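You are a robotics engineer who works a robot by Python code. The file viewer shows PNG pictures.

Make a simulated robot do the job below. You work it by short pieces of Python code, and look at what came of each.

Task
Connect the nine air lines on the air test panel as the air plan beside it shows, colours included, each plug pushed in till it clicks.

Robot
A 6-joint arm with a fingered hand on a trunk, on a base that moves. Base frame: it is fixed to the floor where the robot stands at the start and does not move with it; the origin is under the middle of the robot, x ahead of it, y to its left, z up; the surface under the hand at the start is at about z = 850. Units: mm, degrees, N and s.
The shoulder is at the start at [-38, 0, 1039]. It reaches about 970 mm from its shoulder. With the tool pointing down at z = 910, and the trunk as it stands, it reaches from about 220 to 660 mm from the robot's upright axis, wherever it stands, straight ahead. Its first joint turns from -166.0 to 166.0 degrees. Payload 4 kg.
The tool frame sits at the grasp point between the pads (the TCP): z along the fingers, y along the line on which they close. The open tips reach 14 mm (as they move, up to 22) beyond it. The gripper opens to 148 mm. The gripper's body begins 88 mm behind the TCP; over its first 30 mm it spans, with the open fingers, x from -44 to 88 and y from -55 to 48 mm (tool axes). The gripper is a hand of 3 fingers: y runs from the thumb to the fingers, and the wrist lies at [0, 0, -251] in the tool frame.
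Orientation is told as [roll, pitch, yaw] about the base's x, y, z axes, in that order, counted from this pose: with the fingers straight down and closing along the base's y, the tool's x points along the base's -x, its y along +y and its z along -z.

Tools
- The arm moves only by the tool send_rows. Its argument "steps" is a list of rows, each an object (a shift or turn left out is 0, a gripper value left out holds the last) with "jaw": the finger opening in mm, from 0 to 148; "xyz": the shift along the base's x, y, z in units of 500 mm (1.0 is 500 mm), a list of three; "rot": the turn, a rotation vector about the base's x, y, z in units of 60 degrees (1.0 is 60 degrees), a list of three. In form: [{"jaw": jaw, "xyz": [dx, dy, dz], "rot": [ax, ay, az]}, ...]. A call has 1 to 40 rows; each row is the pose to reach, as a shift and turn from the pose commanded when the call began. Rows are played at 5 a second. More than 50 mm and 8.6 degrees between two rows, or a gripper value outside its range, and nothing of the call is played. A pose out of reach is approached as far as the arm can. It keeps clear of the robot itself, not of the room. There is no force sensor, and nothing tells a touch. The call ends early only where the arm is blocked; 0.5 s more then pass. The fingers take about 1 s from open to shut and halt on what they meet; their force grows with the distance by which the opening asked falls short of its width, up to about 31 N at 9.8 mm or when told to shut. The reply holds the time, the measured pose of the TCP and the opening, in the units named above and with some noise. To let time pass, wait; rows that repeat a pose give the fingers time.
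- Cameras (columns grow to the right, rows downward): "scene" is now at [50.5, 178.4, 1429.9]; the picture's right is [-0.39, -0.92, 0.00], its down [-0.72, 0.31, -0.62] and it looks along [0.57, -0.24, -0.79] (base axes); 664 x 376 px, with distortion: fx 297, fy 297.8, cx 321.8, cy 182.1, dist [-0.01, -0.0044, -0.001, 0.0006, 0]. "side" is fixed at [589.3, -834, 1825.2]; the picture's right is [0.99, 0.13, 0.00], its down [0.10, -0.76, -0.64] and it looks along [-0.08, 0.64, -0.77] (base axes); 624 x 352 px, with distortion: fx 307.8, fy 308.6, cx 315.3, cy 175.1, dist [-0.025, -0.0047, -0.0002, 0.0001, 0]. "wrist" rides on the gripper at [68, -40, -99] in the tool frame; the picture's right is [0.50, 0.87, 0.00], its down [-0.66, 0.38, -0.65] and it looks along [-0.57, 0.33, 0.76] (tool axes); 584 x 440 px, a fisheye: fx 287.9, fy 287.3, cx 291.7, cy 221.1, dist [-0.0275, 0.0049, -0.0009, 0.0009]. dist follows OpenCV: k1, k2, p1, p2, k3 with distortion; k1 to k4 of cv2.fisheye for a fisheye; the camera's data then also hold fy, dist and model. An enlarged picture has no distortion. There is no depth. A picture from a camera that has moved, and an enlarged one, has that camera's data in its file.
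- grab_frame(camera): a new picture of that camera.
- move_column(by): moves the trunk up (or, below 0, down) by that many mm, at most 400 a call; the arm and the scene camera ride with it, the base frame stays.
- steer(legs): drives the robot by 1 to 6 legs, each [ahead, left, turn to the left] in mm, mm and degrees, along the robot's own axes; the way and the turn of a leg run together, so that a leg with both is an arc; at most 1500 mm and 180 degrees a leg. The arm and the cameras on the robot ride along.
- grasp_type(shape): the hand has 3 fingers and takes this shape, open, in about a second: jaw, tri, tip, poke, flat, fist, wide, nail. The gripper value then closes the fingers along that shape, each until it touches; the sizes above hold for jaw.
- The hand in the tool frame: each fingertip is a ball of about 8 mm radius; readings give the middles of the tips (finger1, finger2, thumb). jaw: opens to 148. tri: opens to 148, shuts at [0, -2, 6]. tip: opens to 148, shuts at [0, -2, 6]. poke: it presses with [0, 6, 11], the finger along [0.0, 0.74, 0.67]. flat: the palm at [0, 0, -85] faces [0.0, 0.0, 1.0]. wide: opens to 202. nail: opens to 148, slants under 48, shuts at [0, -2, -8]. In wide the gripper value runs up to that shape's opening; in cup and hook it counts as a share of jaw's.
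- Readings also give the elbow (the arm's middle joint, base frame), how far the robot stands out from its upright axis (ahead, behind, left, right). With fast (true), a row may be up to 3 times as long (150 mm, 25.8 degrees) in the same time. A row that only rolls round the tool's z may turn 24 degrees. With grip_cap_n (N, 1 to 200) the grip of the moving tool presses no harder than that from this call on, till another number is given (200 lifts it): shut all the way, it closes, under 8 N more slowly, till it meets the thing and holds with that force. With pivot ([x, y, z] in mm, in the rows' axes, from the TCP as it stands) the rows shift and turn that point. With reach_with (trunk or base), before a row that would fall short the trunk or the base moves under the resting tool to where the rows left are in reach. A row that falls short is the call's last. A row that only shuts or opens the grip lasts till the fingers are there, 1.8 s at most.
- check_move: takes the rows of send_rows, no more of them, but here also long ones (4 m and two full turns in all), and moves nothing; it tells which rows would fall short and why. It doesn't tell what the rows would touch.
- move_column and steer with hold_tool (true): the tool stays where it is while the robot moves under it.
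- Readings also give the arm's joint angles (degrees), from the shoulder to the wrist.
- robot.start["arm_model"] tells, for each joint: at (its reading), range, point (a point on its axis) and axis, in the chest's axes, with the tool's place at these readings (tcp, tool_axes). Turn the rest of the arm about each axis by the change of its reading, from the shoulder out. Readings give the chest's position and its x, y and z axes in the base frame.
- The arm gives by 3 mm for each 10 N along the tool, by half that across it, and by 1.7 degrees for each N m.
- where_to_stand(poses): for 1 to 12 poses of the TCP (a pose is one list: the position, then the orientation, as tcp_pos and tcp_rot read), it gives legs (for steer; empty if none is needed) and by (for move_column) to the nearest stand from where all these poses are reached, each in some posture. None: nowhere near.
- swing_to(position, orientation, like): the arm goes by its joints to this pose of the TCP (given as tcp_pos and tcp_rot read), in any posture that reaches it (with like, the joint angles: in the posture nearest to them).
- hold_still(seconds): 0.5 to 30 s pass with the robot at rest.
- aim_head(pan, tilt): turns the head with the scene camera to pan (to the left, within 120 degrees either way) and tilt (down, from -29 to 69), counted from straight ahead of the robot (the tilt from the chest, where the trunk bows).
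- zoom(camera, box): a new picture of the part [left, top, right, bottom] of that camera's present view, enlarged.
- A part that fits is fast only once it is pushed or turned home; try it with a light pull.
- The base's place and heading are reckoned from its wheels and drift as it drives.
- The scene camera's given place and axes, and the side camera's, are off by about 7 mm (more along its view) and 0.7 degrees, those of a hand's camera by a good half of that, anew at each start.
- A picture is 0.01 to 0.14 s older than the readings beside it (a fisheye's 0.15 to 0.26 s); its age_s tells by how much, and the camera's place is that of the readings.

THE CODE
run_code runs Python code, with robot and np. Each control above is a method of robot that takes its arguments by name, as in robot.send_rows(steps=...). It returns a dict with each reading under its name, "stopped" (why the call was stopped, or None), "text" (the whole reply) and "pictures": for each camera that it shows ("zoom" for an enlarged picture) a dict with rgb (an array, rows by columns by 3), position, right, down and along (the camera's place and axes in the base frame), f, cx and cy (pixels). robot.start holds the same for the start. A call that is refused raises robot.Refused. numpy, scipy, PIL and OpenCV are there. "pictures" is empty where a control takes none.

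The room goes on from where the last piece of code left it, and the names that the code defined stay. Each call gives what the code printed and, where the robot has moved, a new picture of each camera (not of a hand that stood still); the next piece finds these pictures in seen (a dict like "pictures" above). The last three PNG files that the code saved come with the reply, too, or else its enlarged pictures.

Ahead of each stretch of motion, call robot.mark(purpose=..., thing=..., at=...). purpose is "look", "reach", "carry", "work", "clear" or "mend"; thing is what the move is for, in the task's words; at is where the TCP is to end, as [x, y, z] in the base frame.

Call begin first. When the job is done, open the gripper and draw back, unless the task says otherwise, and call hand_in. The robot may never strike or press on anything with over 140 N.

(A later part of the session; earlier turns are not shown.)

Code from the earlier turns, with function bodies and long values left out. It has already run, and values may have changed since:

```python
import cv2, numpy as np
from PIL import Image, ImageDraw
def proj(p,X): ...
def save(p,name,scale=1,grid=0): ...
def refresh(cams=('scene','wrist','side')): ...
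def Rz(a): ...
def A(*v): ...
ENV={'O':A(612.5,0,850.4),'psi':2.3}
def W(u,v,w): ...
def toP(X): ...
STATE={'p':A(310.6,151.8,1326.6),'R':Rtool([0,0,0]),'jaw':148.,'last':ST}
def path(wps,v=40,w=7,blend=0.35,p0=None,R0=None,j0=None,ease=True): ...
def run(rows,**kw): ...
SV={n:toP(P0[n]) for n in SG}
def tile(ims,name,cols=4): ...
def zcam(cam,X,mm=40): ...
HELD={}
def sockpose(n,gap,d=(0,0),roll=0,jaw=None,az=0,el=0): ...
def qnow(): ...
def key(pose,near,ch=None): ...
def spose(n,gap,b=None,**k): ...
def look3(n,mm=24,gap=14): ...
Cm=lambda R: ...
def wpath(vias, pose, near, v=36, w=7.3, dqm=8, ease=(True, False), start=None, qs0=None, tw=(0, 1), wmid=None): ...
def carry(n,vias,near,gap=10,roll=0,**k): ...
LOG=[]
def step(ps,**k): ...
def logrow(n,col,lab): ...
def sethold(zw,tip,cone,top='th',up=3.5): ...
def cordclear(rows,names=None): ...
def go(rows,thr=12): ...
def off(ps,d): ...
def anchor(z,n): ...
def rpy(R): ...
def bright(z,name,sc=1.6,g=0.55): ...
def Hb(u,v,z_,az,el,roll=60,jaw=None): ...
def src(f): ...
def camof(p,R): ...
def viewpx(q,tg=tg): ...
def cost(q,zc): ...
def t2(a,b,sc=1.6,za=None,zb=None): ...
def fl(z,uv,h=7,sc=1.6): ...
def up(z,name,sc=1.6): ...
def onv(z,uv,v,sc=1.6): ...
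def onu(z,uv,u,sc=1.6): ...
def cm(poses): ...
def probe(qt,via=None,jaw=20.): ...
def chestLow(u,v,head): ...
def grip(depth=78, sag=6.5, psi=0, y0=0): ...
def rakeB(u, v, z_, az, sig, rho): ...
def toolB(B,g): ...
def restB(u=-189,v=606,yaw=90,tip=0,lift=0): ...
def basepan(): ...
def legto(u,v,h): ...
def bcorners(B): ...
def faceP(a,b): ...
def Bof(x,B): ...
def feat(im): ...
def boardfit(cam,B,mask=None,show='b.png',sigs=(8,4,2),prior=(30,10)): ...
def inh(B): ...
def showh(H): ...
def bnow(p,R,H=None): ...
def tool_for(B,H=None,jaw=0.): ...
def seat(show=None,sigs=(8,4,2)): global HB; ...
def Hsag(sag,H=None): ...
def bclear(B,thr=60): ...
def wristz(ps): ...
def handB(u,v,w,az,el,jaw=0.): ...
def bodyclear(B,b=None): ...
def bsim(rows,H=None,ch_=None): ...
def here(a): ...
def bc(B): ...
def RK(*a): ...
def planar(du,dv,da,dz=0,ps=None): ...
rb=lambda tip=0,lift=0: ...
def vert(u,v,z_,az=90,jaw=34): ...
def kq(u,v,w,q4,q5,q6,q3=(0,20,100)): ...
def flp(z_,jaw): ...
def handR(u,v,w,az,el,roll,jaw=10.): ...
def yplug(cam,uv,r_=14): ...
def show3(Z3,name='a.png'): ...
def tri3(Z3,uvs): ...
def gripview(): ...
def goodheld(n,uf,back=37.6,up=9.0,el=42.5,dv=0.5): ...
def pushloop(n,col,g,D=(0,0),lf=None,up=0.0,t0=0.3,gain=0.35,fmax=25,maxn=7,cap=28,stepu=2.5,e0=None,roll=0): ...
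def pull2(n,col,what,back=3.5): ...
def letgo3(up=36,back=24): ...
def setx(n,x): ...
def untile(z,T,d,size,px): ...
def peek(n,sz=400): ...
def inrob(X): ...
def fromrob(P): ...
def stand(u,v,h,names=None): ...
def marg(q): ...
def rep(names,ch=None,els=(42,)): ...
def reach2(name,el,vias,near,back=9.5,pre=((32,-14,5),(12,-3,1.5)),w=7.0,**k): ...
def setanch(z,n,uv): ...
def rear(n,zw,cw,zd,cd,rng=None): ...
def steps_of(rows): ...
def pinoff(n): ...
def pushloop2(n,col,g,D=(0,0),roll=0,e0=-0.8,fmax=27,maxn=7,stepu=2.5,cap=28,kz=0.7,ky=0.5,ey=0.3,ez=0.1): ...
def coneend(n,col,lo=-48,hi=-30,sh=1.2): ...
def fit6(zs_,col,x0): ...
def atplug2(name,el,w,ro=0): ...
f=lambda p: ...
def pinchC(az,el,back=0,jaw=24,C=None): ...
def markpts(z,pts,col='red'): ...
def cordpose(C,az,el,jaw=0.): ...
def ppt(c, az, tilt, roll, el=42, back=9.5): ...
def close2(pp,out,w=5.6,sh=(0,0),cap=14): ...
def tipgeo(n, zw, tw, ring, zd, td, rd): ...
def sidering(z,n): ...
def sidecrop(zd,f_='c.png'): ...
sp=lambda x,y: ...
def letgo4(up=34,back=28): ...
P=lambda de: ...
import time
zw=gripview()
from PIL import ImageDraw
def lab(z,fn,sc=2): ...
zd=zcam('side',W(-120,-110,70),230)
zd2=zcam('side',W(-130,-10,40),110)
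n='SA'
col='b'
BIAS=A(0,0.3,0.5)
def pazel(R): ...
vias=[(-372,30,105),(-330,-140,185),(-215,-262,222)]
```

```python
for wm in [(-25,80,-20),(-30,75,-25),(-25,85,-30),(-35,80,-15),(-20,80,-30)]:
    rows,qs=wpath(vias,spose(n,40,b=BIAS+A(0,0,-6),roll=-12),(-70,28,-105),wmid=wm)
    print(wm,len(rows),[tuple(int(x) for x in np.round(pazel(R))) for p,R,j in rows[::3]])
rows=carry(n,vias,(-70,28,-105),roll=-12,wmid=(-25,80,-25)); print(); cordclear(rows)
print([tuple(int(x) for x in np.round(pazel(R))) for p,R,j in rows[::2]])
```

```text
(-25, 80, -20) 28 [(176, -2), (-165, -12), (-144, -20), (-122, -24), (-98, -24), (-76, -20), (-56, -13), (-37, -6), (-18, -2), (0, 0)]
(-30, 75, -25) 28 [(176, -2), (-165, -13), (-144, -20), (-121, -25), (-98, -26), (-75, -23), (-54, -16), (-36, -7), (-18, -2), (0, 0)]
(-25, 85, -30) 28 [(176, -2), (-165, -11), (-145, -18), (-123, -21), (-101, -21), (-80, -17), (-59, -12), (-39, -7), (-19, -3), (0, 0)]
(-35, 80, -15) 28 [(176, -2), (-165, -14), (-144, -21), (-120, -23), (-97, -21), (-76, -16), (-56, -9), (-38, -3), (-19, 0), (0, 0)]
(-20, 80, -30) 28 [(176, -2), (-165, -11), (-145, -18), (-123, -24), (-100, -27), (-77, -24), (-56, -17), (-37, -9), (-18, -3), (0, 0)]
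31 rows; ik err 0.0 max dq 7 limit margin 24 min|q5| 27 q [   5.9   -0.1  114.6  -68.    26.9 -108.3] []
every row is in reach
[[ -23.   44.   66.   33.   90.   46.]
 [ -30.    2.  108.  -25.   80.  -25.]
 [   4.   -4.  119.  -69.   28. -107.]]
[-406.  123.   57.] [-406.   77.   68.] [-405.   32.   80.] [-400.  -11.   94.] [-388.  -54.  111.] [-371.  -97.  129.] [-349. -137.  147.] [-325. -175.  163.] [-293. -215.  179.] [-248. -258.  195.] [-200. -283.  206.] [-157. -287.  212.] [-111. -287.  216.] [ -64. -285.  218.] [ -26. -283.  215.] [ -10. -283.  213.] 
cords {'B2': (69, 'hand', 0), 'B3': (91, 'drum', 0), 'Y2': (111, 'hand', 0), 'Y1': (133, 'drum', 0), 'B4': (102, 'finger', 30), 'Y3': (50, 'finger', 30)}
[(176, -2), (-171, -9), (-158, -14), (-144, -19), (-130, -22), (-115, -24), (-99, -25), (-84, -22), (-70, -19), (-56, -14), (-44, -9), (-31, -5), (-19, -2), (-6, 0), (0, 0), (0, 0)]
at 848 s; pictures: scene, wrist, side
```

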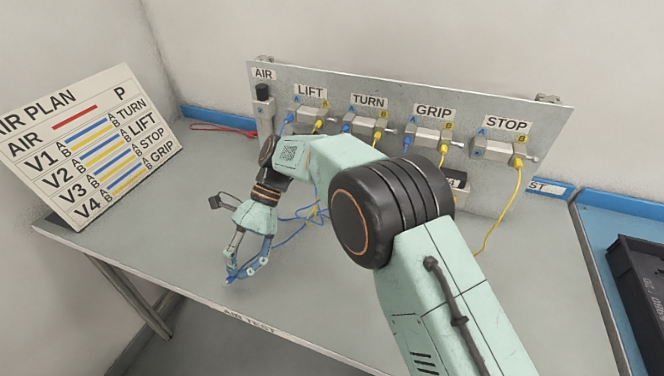

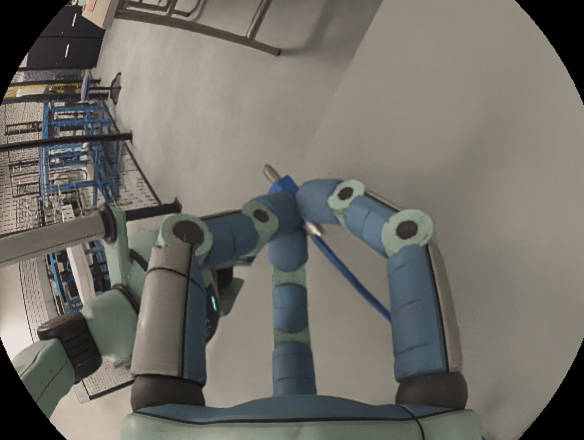

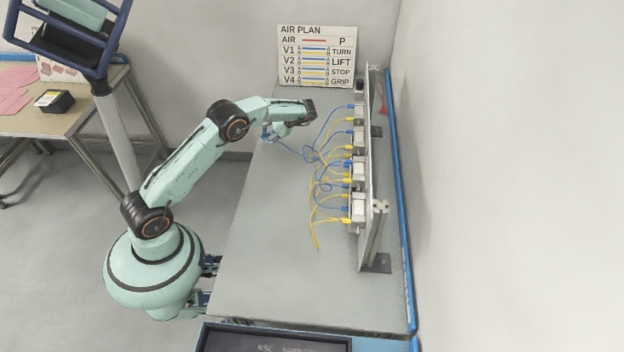

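```python
ROLL=-12
robot.mark(purpose='carry',thing='blue line plug to STOP A',at=rows[-1][0].tolist())
rest=rows[22:]; r=go(rows[:22]); refresh()
zd=zcam('side',W(-150,-150,70),200); lab(zd,'c.png'); zw=gripview()
```

```text
t 852.7 stopped None tcp [421.1, -259.2, 1074.7] [-40.8, -4.0, 53.3] err [-0.5  2.6  0.5] [-0.4  0.3  0.1] open 15.1
at 853 s; pictures: scene, wrist, side, c.png, a.png, b.png
```

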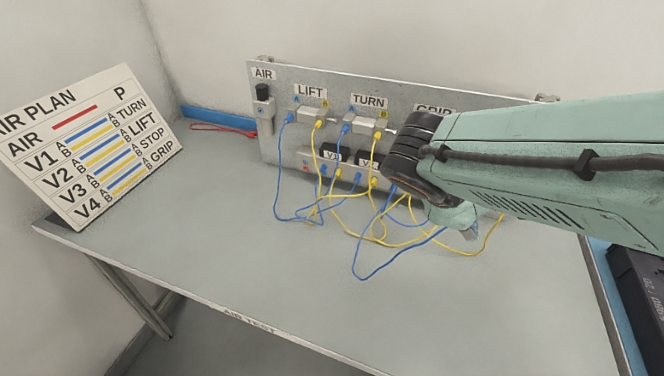

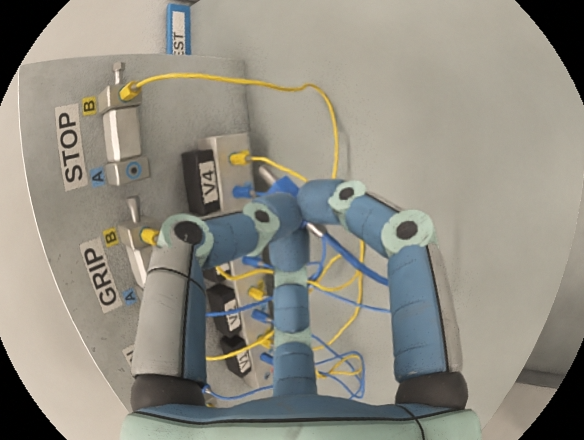

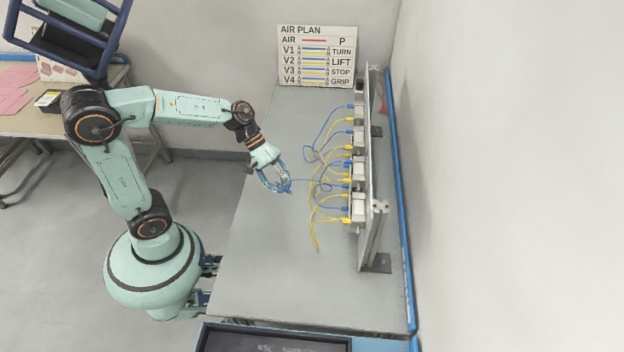

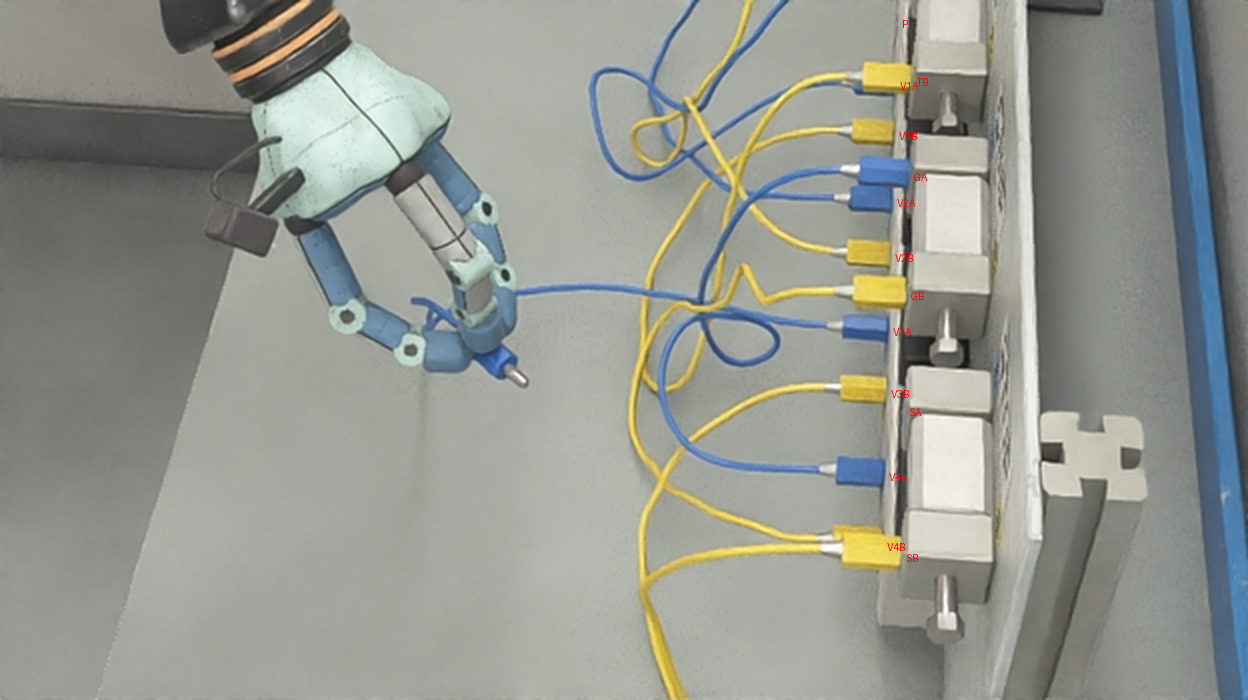

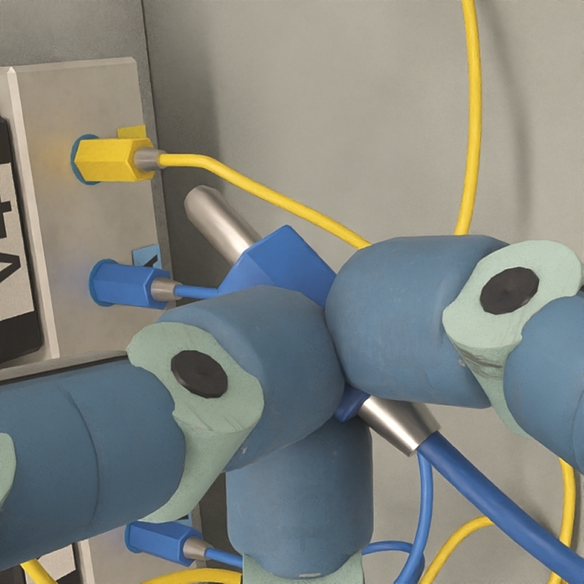

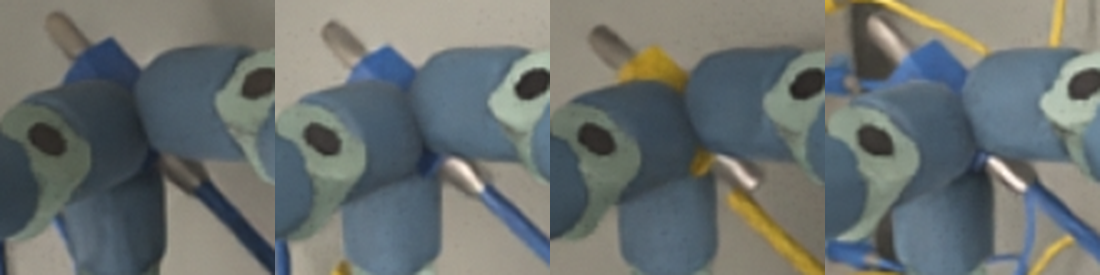

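```python
sethold(zw,(201,198),(426,442),up=3)
rows=carry(n,[(-140,-284,226)],(-70,28,-105),roll=ROLL); print()
r=go(rows); zw,zs,zd=look3(n); save(zw,'a.png'); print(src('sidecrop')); sidecrop(zd)
```

```text
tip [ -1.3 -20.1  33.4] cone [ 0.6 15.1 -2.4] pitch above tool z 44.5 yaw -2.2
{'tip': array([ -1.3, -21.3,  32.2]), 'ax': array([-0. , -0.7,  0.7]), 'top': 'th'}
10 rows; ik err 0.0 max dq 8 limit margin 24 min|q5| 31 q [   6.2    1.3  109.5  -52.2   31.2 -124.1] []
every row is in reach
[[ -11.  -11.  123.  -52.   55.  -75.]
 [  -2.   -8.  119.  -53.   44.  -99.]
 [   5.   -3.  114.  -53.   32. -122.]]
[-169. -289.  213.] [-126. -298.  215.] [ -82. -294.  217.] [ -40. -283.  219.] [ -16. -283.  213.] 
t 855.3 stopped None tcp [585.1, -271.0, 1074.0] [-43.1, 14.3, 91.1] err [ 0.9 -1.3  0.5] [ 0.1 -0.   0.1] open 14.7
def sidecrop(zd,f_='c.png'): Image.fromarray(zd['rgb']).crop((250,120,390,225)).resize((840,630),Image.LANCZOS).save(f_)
at 855 s; pictures: scene, wrist, side, a.png, c.png
```

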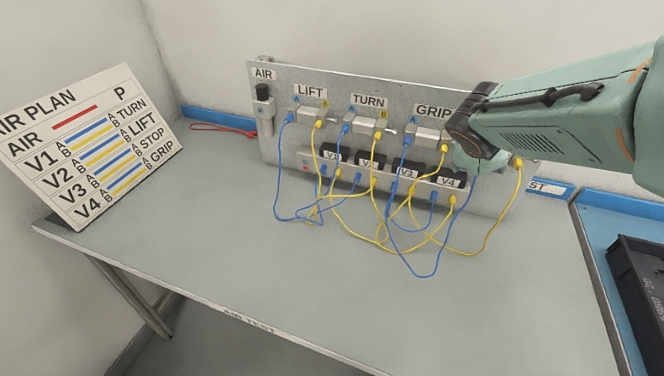

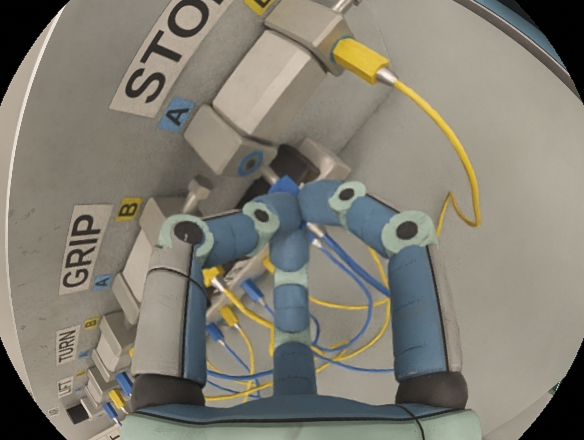

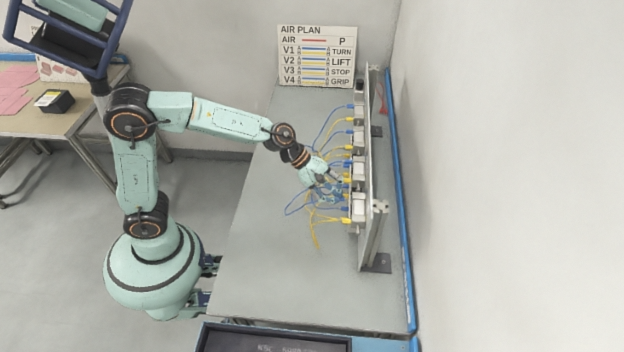

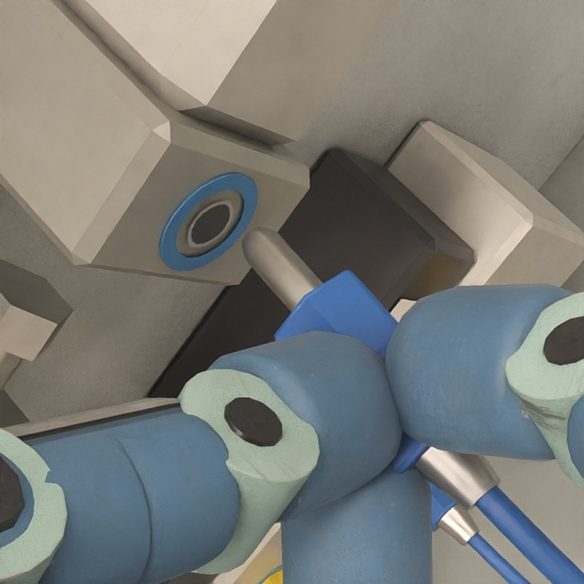

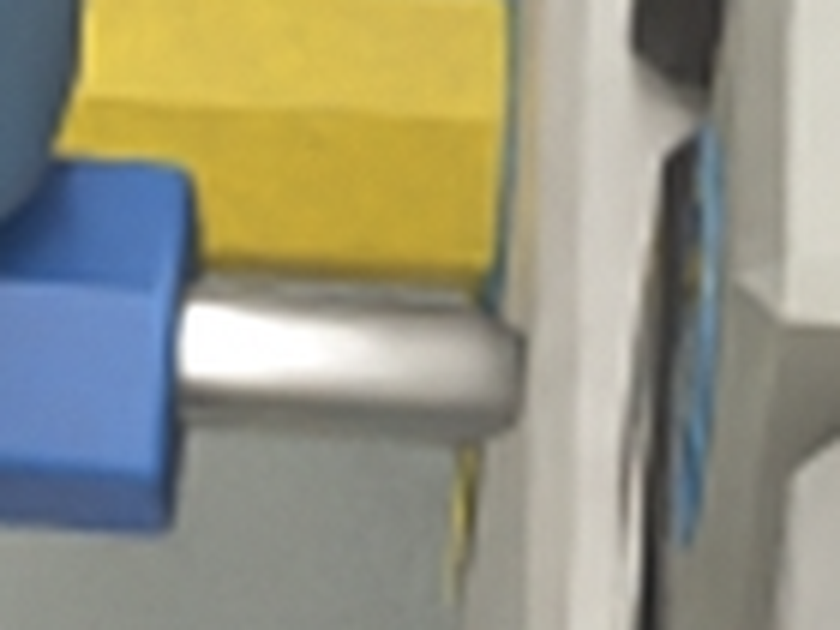

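```python
import inspect
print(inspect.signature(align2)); print(sp(520,378))
save(zd,'b.png')
rd=sidering(zd,n); print(rd)
tipgeo(n,zw,(255,239),(210,222),zd,sp(521,378),rd)
print(proj(zw,np.array([W(*SV[n])])))
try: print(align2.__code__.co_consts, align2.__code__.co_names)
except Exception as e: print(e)
```

```text
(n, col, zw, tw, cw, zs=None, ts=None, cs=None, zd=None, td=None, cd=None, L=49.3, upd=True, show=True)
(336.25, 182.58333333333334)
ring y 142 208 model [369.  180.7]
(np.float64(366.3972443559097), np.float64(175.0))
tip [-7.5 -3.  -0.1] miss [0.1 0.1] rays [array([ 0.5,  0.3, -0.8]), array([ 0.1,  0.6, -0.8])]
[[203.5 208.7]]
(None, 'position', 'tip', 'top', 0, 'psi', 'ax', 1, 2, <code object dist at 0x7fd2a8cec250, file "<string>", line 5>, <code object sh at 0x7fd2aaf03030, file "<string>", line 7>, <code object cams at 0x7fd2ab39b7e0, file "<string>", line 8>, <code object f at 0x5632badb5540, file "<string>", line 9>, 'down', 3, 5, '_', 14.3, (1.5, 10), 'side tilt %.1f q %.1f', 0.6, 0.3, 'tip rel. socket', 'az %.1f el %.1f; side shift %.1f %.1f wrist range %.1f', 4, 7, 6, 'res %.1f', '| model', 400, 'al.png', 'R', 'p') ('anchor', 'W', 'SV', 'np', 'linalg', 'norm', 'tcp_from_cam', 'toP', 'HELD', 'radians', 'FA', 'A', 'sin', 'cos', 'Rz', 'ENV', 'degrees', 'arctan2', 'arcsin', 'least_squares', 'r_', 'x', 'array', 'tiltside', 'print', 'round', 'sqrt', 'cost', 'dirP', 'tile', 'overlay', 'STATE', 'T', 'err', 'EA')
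at 855 s; pictures: b.png
```

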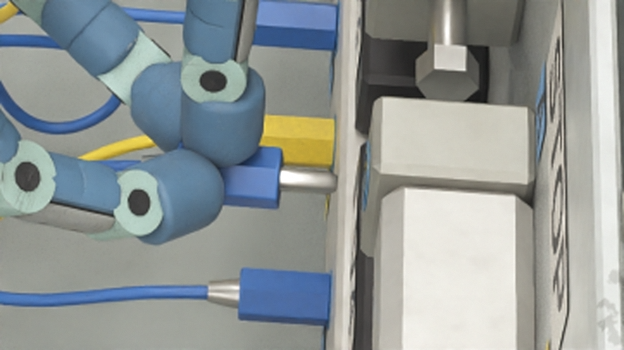

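```python
H0={k:(v.copy() if hasattr(v,'copy') else v) for k,v in HELD.items()}
x=align2(n,col,zw,(255,239),(485,496),None,None,None,zd,sp(521,378),None); print(x); print(H0,HELD)
```

```text
wrist ring shift [ 1.6 -1.   0.6] dia 17.4
side tilt 0.1 q 1.0
tip rel. socket [-7.8 -3.3  0.3] az -3.2 el -3.1; side shift 1.4 0.1 wrist range 2.2 res 2.2 | model [-9.1 -1.1 -0.4] 0.2 -0.1
[-7.8 -3.3  0.3 -3.2 -3.1  1.4  2.2  0.1]
{'tip': array([ -1.3, -21.3,  32.2]), 'ax': array([-0. , -0.7,  0.7]), 'top': 'th'} {'tip': array([  1.7, -23. ,  33.7]), 'ax': array([ 0. , -0.8,  0.6]), 'top': 'th'}
at 855 s; pictures: al.png
```

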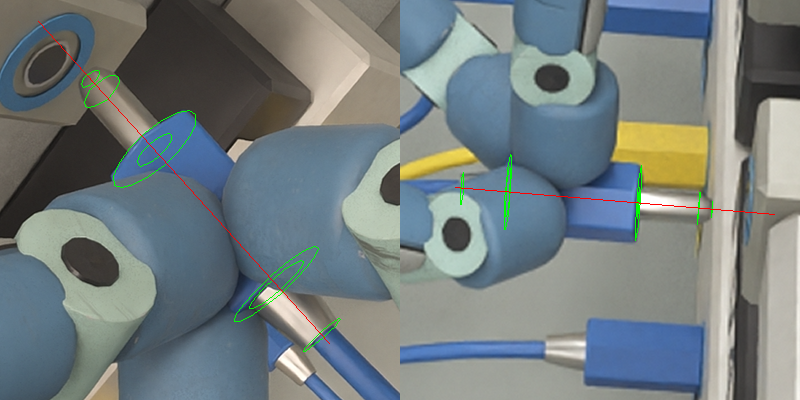

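```python
setx(n,(-7.6,-3.1,0.1,-1.5,0))
ps=sockpose(n,2.5,jaw=8,roll=ROLL)
robot.mark(purpose='carry',thing='blue line plug to STOP A',at=ps[0].tolist())
run(path([ps],v=5,ease=False)); time.sleep(0.3); zw,zs,zd=look3(n); save(zw,'a.png'); save(zd,'b.png'); sidecrop(zd); rd=sidering(zd,n)
```

```text
t 856.1 stopped None tcp [589.3, -266.6, 1074.6] [-43.1, 12.8, 92.6] err [0.2 1.  1.1] [ 0.  -0.   0.1] open 14.8
ring y 143 208 model [369.  180.7]
at 856 s; pictures: scene, wrist, side, a.png, b.png, c.png
```

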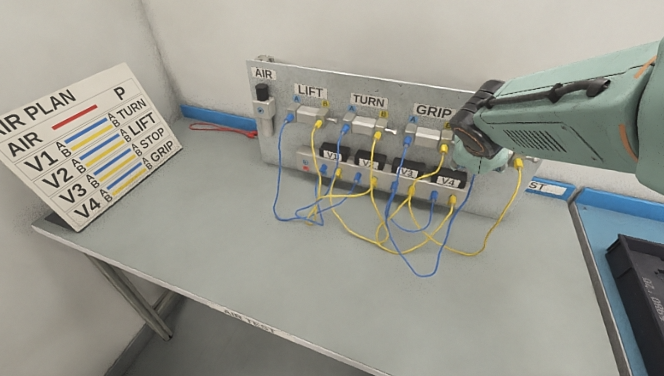

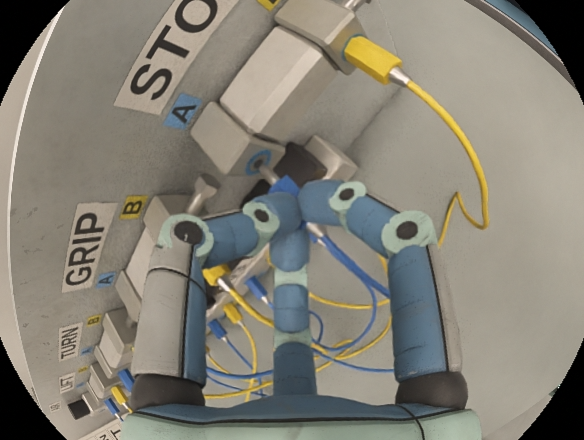

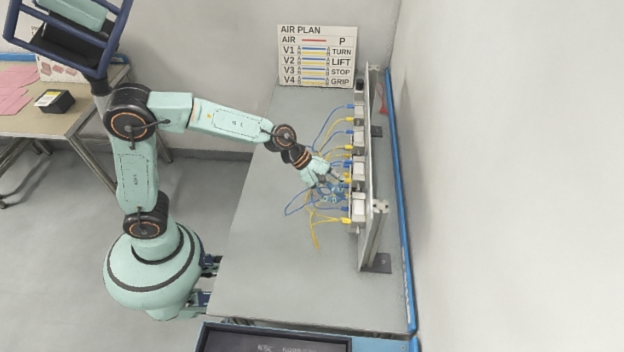

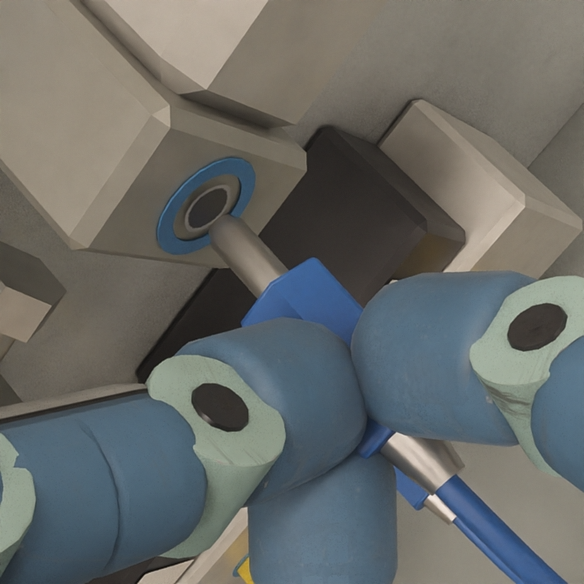

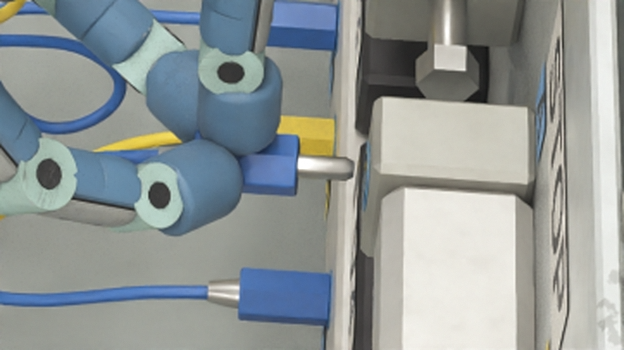

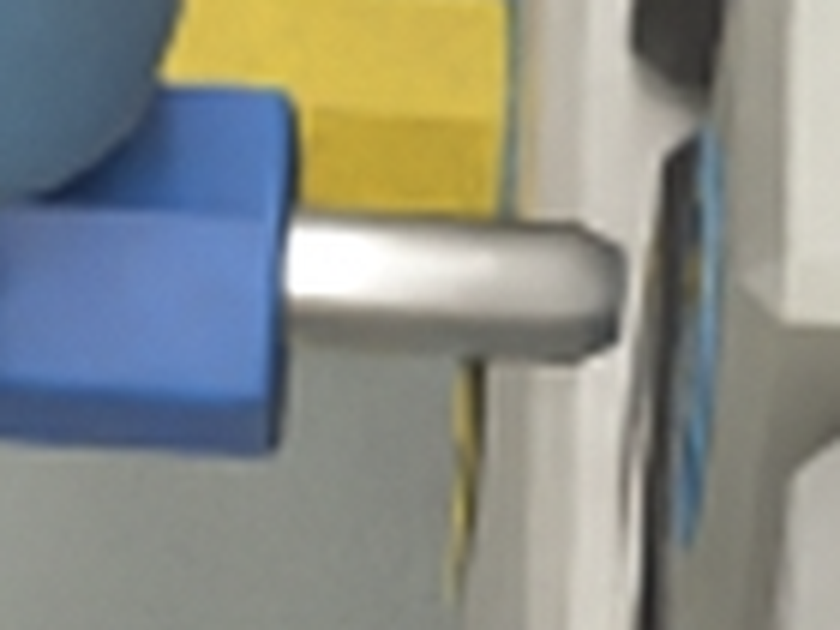

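```python
tipgeo(n,zw,(221,226),(206,206),zd,sp(622,296),rd)
Image.fromarray(zw['rgb']).crop((140,140,340,340)).resize((800,800),Image.LANCZOS).save('a.png')
print(toP(STATE['p'])-SV[n], toP(np.array(STATE['last']['tcp_pos']))-SV[n])
for l in LOG[-14:]: print(l[0],l[1].round(1),l[2].round(1),round(l[3],2),np.round(l[4],1))
```

```text
tip [-3.7  0.7  0.5] miss [0.6 0.6] rays [array([ 0.5,  0.3, -0.8]), array([ 0.1,  0.6, -0.8])]
[-42.5   4.    8.5] [-42.2   4.9   9.6]
-18.5 [-20.5   3.1  13.4] [-22.6   3.5  16. ] -1.47 nan
-21.0 [-18.    3.1  13.4] [-19.    1.9  15. ] -1.52 nan
-23.5 [-15.5   3.1  13.4] [-18.    4.   14.8] -1.45 nan
-3.5 [-31.5   3.5  10.1] [-32.9   2.9   9.9] -12.31 -0.3
-9 [-26.    3.5  10.1] [-28.3   3.9   9. ] -10.48 -2.9
-9.5 [-25.5   3.5  12.1] [-27.1   4.   12.7] -8.7 1.7
-12 [-23.    3.5  12.1] [-26.4   4.   12.2] -7.68 1.3
-14.5 [-20.5   3.3  11.7] [-24.4   4.9  12.2] -6.61 -0.9
-17.0 [-18.    4.1  12.1] [-23.6   4.1  11.9] -6.06 nan
-19.5 [-15.5   4.   11.9] [-21.2   4.1  11.7] -5.55 nan
-22.0 [-13.    3.9  11.6] [-17.6   3.5  13. ] -3.21 nan
-25.5 [-9.5  3.7 12.2] [-17.5   3.2  11.7] -1.37 nan
-25 [-10.    2.7  11.1] [-17.4   3.   11.8] -1.33 nan
pull [-20.9   1.7  10. ] [-20.3   1.5  10.3] -1.22 -1.7
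at 856 s; pictures: a.png
```

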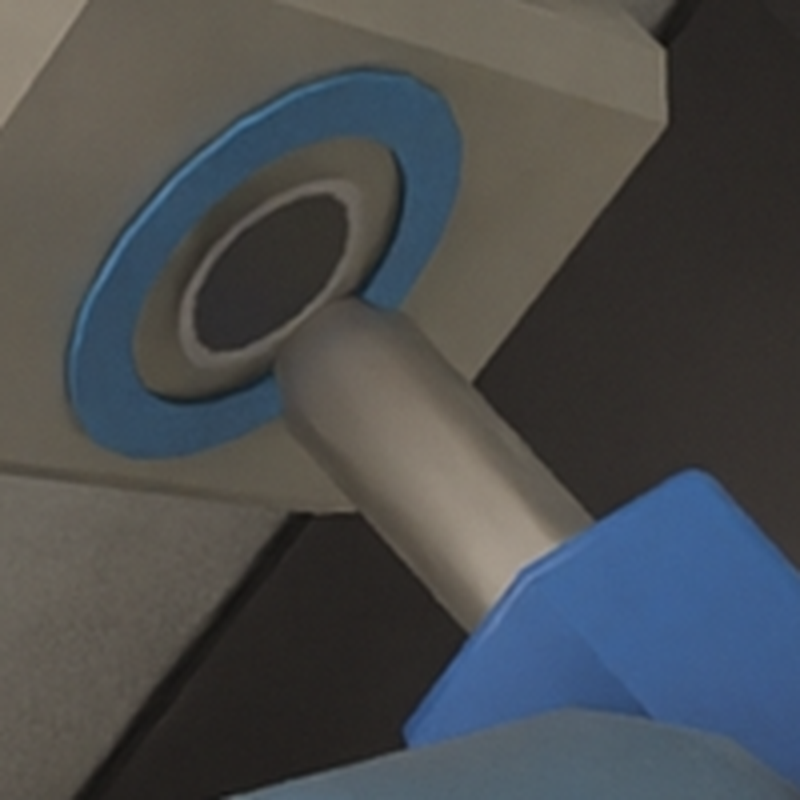

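```python
setx(n,(-3.5,0.75,0.55,0,0))
ps=sockpose(n,-0.3,jaw=8,roll=ROLL)
robot.mark(purpose='work',thing='push blue plug into STOP A',at=sockpose(n,-16,roll=ROLL)[0].tolist())
run([ps]); time.sleep(0.3); zw,zs,zd=look3(n); sidecrop(zd)
uv=proj(zw,np.array([W(*SV[n])]))[0]; Image.fromarray(zw['rgb']).crop((int(uv[0]-70),int(uv[1]-70),int(uv[0]+130),int(uv[1]+130))).resize((800,800),Image.LANCZOS).save('a.png')
```

```text
t 856.8 stopped None tcp [593.1, -267.2, 1074.0] [-43.1, 12.8, 92.6] err [0.2 0.9 1. ] [ 0.  -0.   0.1] open 14.8
at 857 s; pictures: scene, wrist, side, c.png, a.png
```

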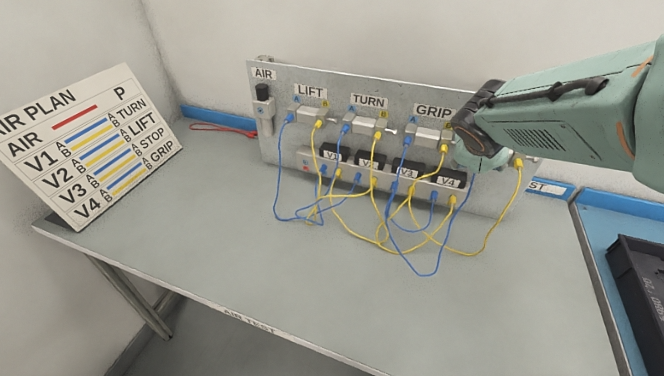

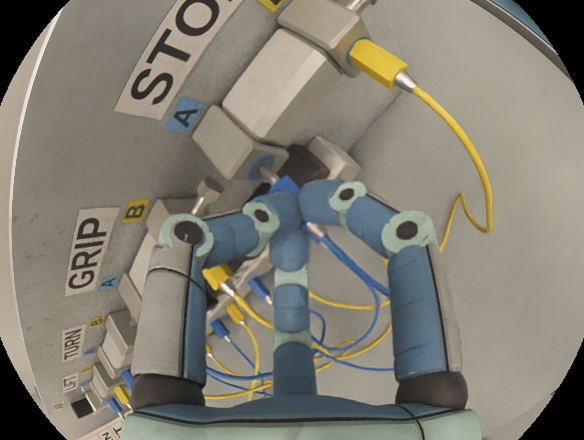

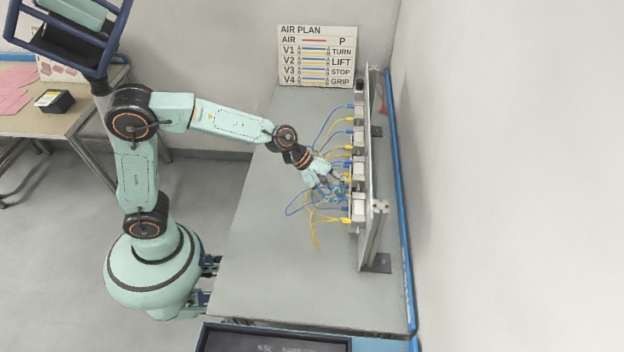

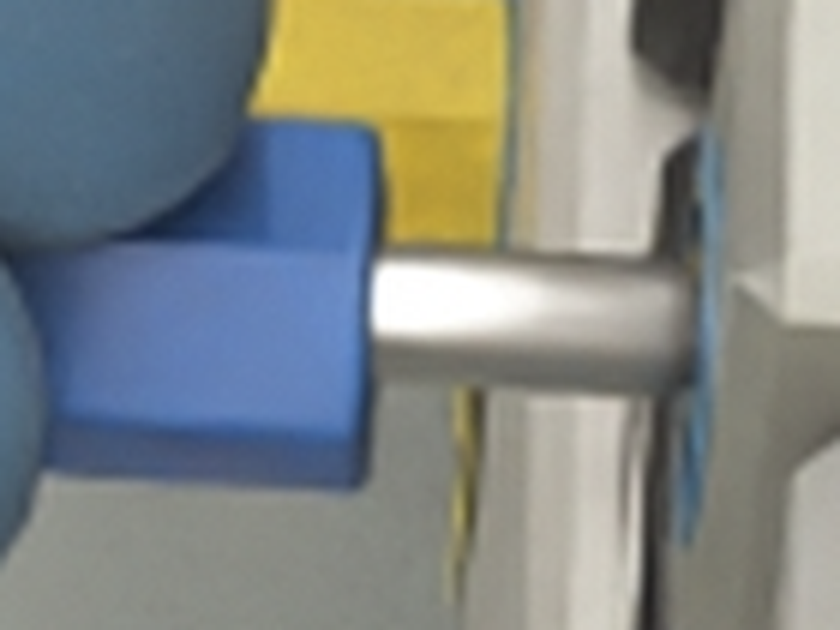

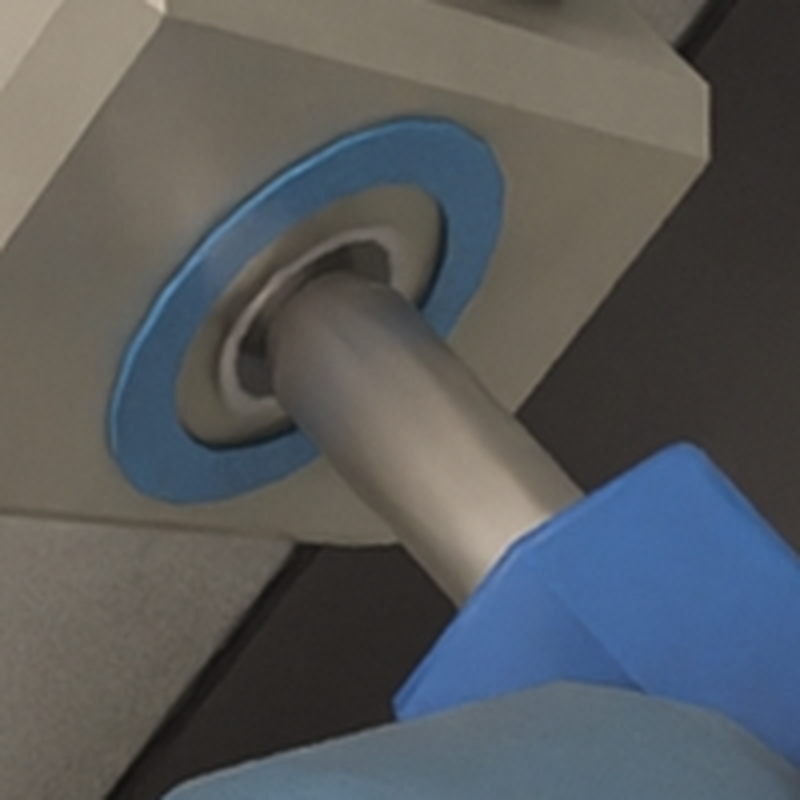

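```python
LOG.clear()
step(sockpose(n,-4.5,(0,0.2),jaw=8,roll=ROLL)); z=logrow(n,col,-4.5)
if LOG[-1][3]>-12.3:
    step(sockpose(n,-9,(0,0.5),jaw=8,roll=ROLL)); z=logrow(n,col,-9)
    if -9.5<LOG[-1][3]<-4:
        ok,g,D=pushloop2(n,col,-9,D=(0,1.0),roll=ROLL); print(ok,g,D)
tile([Image.fromarray(l[5]).crop((170,90,450,260)) for l in LOG],'a.png',4); print(coneend(n,col))
```

```text
-4.5 cmd [-34.5   3.2   8.1] err [-0.7  0.9  0.1] hex -11.22 (-0.0) rear-up   nan deg (edge nan q 0.0) [ 3.4  2.3 -5.6]
    -9 cmd [-30.    3.2   8.4] err [-1.8  1.   0.9] hex  -8.21 ( 0.1) rear-up   1.6 deg (edge -6.1 q 1.0) [ 3.4  2.3 -5.6]
 -11.5 cmd [-27.5   3.    8.8] err [-3.2  0.7  1.7] hex  -7.54 ( 0.2) rear-up   nan deg (edge nan q 0.0) [ 3.4  2.8 -1.4]
 -14.0 cmd [-25.    3.2   9.9] err [-4.2  0.3  0.4] hex  -6.84 ( 0.2) rear-up   1.7 deg (edge -6.2 q 1.0) [ 3.3  2.8 -1.2]
 -16.5 cmd [-22.5   3.    9.9] err [-5.1  0.6  1.3] hex  -6.46 ( 0.2) rear-up   nan deg (edge nan q 0.0) [ 3.3  2.8 -1.2]
 -19.0 cmd [-20.    3.1  10.8] err [-3.4 -0.7 -0.2] hex  -0.15 (-2.4) rear-up   0.0 deg (edge -6.3 q 1.0) [ 3.3  2.8 -0.2]
 -21.5 cmd [-17.5   2.7  10.6] err [-4.7  0.1  1.3] hex  -0.20 (-0.0) rear-up   0.7 deg (edge -6.4 q 1.0) [ 3.3  3.3 -0.2]
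True -21.5 [-0.5  2.6]
(np.float64(-36.19), np.float64(2.7), np.float64(10.2))
at 861 s; pictures: scene, wrist, side, a.png
```

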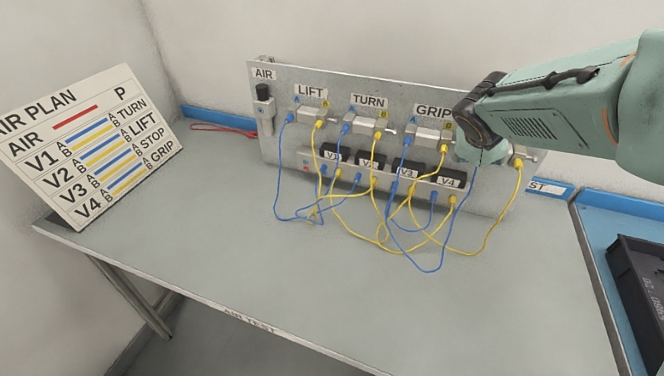

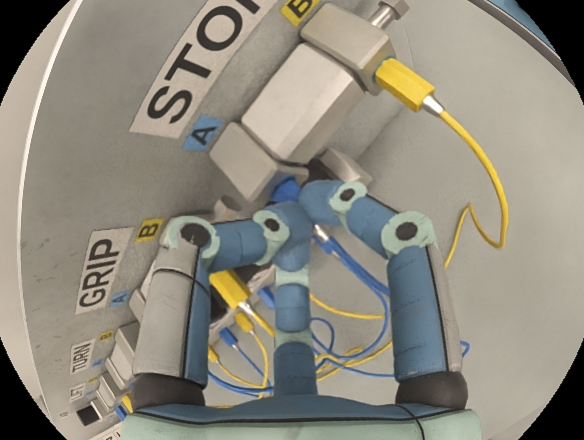

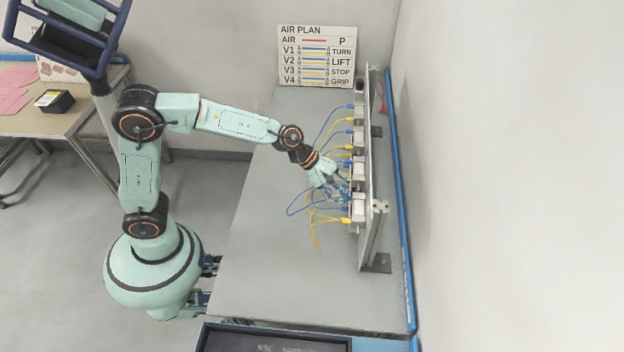

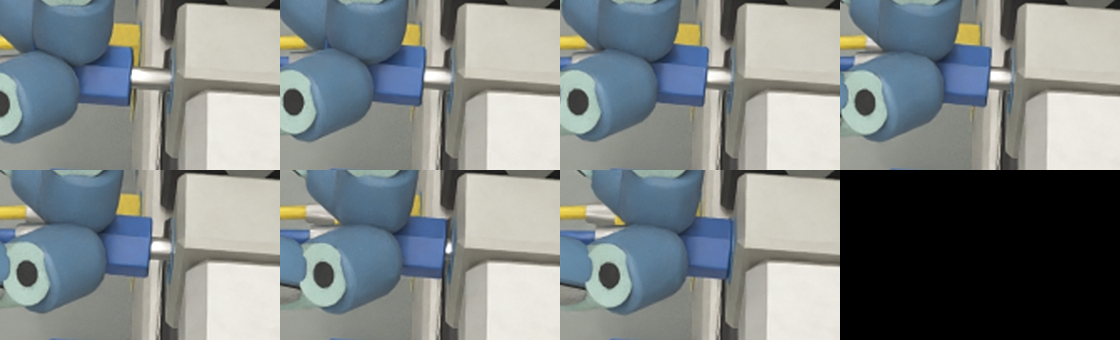

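```python
step(sockpose(n,-23.3,(-0.5,3.0),jaw=2,roll=ROLL),grip_cap_n=28); z=logrow(n,col,-23.3)
z=pull2(n,col,'blue plug in STOP A')
tile([Image.fromarray(l[5]).crop((200,110,420,240)).resize((550,325),Image.LANCZOS) for l in LOG[-3:]],'a.png',3)
```

```text
-23.3 cmd [-15.7   2.7  10.9] err [-6.2 -0.   1.1] hex  -0.25 (-0.1) rear-up   0.3 deg (edge -6.4 q 1.0) [ 3.3  3.3 -0.2]
t 862.6 stopped None tcp [608.4, -268.7, 1076.5] [-43.0, 12.6, 92.6] err [2.1 0.3 1.5] [0.2 0.1 0.1] open 14.4
  pull cmd [-25.4   1.5  10. ] err [2.1 0.2 1.5] hex  -0.25 (-0.1) rear-up   0.4 deg (edge -6.5 q 1.0) [ 3.2  1.6 -2.1]
at 863 s; pictures: scene, wrist, side, a.png
```

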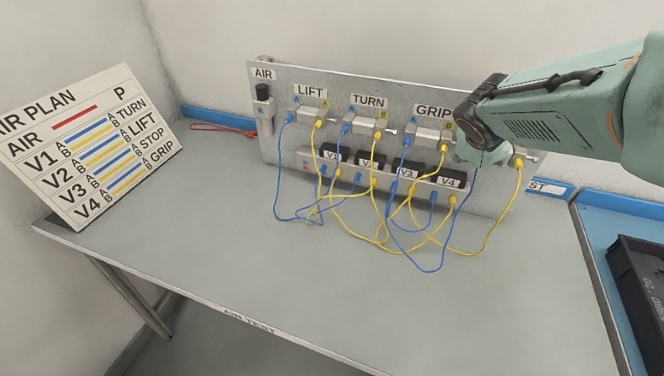

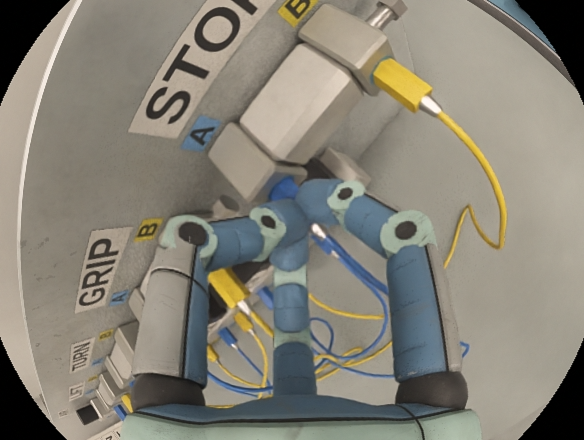

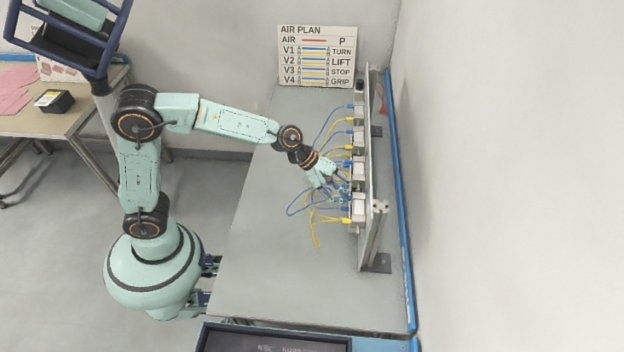

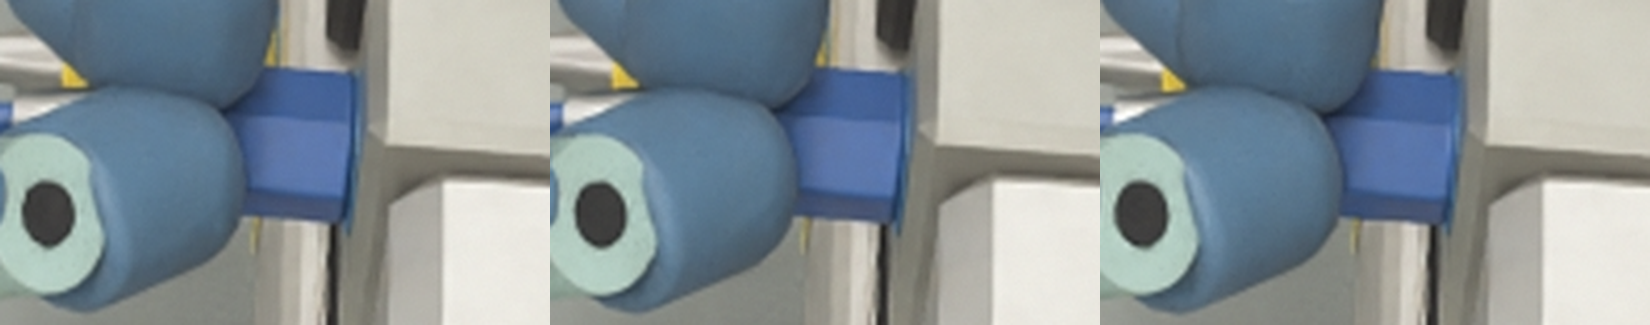

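```python
zs=zcam('scene',W(150,520,3),150); zd=zcam('side',W(150,520,3),150); save(zs,'a.png'); save(zd,'b.png')
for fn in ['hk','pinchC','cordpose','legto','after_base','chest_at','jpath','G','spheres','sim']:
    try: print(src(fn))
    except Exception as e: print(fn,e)
```

```text
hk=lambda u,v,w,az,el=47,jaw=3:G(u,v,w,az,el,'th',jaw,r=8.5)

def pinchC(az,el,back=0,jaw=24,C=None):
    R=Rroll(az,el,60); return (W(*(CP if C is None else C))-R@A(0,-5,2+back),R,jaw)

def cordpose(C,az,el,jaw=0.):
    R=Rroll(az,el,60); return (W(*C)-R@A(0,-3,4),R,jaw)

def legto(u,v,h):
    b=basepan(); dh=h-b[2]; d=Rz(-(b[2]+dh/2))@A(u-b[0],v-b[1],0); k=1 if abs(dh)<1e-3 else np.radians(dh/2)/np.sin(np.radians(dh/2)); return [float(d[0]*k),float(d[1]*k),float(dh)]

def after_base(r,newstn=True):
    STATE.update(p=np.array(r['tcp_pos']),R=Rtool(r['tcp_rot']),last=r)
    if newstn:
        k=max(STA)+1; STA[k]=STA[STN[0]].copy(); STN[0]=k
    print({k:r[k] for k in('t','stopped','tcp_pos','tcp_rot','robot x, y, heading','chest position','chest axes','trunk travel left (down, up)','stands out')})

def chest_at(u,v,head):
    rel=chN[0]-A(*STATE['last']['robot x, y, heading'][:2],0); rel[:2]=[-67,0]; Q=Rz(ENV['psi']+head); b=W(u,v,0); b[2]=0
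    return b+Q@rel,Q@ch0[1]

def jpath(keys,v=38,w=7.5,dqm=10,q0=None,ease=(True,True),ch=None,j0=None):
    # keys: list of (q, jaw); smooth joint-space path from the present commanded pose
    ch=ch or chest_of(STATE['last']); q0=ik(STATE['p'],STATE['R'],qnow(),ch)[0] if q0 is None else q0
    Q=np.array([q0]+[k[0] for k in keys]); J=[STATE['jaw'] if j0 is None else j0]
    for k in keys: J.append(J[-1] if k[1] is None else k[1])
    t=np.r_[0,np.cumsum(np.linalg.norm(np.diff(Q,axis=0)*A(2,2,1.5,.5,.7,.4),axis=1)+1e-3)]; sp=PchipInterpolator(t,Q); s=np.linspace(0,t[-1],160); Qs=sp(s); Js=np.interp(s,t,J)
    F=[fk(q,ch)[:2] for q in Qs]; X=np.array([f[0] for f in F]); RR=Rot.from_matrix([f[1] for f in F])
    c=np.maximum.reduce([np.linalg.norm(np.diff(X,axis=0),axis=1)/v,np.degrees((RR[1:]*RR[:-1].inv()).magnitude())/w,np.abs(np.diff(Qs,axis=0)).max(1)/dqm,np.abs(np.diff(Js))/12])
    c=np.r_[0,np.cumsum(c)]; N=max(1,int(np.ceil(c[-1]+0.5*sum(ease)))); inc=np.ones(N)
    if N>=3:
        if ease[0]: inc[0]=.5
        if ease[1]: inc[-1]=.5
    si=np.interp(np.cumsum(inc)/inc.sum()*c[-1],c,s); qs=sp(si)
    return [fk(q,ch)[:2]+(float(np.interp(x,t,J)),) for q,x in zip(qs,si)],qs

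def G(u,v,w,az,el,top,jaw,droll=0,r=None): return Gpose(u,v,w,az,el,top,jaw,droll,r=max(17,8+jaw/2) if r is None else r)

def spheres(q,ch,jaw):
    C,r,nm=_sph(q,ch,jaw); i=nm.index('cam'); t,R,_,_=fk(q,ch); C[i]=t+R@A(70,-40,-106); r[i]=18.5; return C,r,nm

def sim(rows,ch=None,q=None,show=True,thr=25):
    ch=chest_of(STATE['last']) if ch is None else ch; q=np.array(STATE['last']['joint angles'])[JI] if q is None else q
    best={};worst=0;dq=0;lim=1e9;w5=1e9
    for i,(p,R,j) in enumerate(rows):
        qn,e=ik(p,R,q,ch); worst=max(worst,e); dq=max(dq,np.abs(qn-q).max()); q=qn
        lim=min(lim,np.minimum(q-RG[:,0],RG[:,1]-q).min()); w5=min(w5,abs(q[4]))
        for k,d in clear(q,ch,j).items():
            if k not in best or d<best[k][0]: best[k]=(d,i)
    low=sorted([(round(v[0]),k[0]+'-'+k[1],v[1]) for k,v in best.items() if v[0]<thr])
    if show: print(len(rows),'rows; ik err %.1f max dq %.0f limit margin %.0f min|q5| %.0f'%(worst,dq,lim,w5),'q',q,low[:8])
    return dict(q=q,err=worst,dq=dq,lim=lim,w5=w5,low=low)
at 863 s; pictures: a.png, b.png
```

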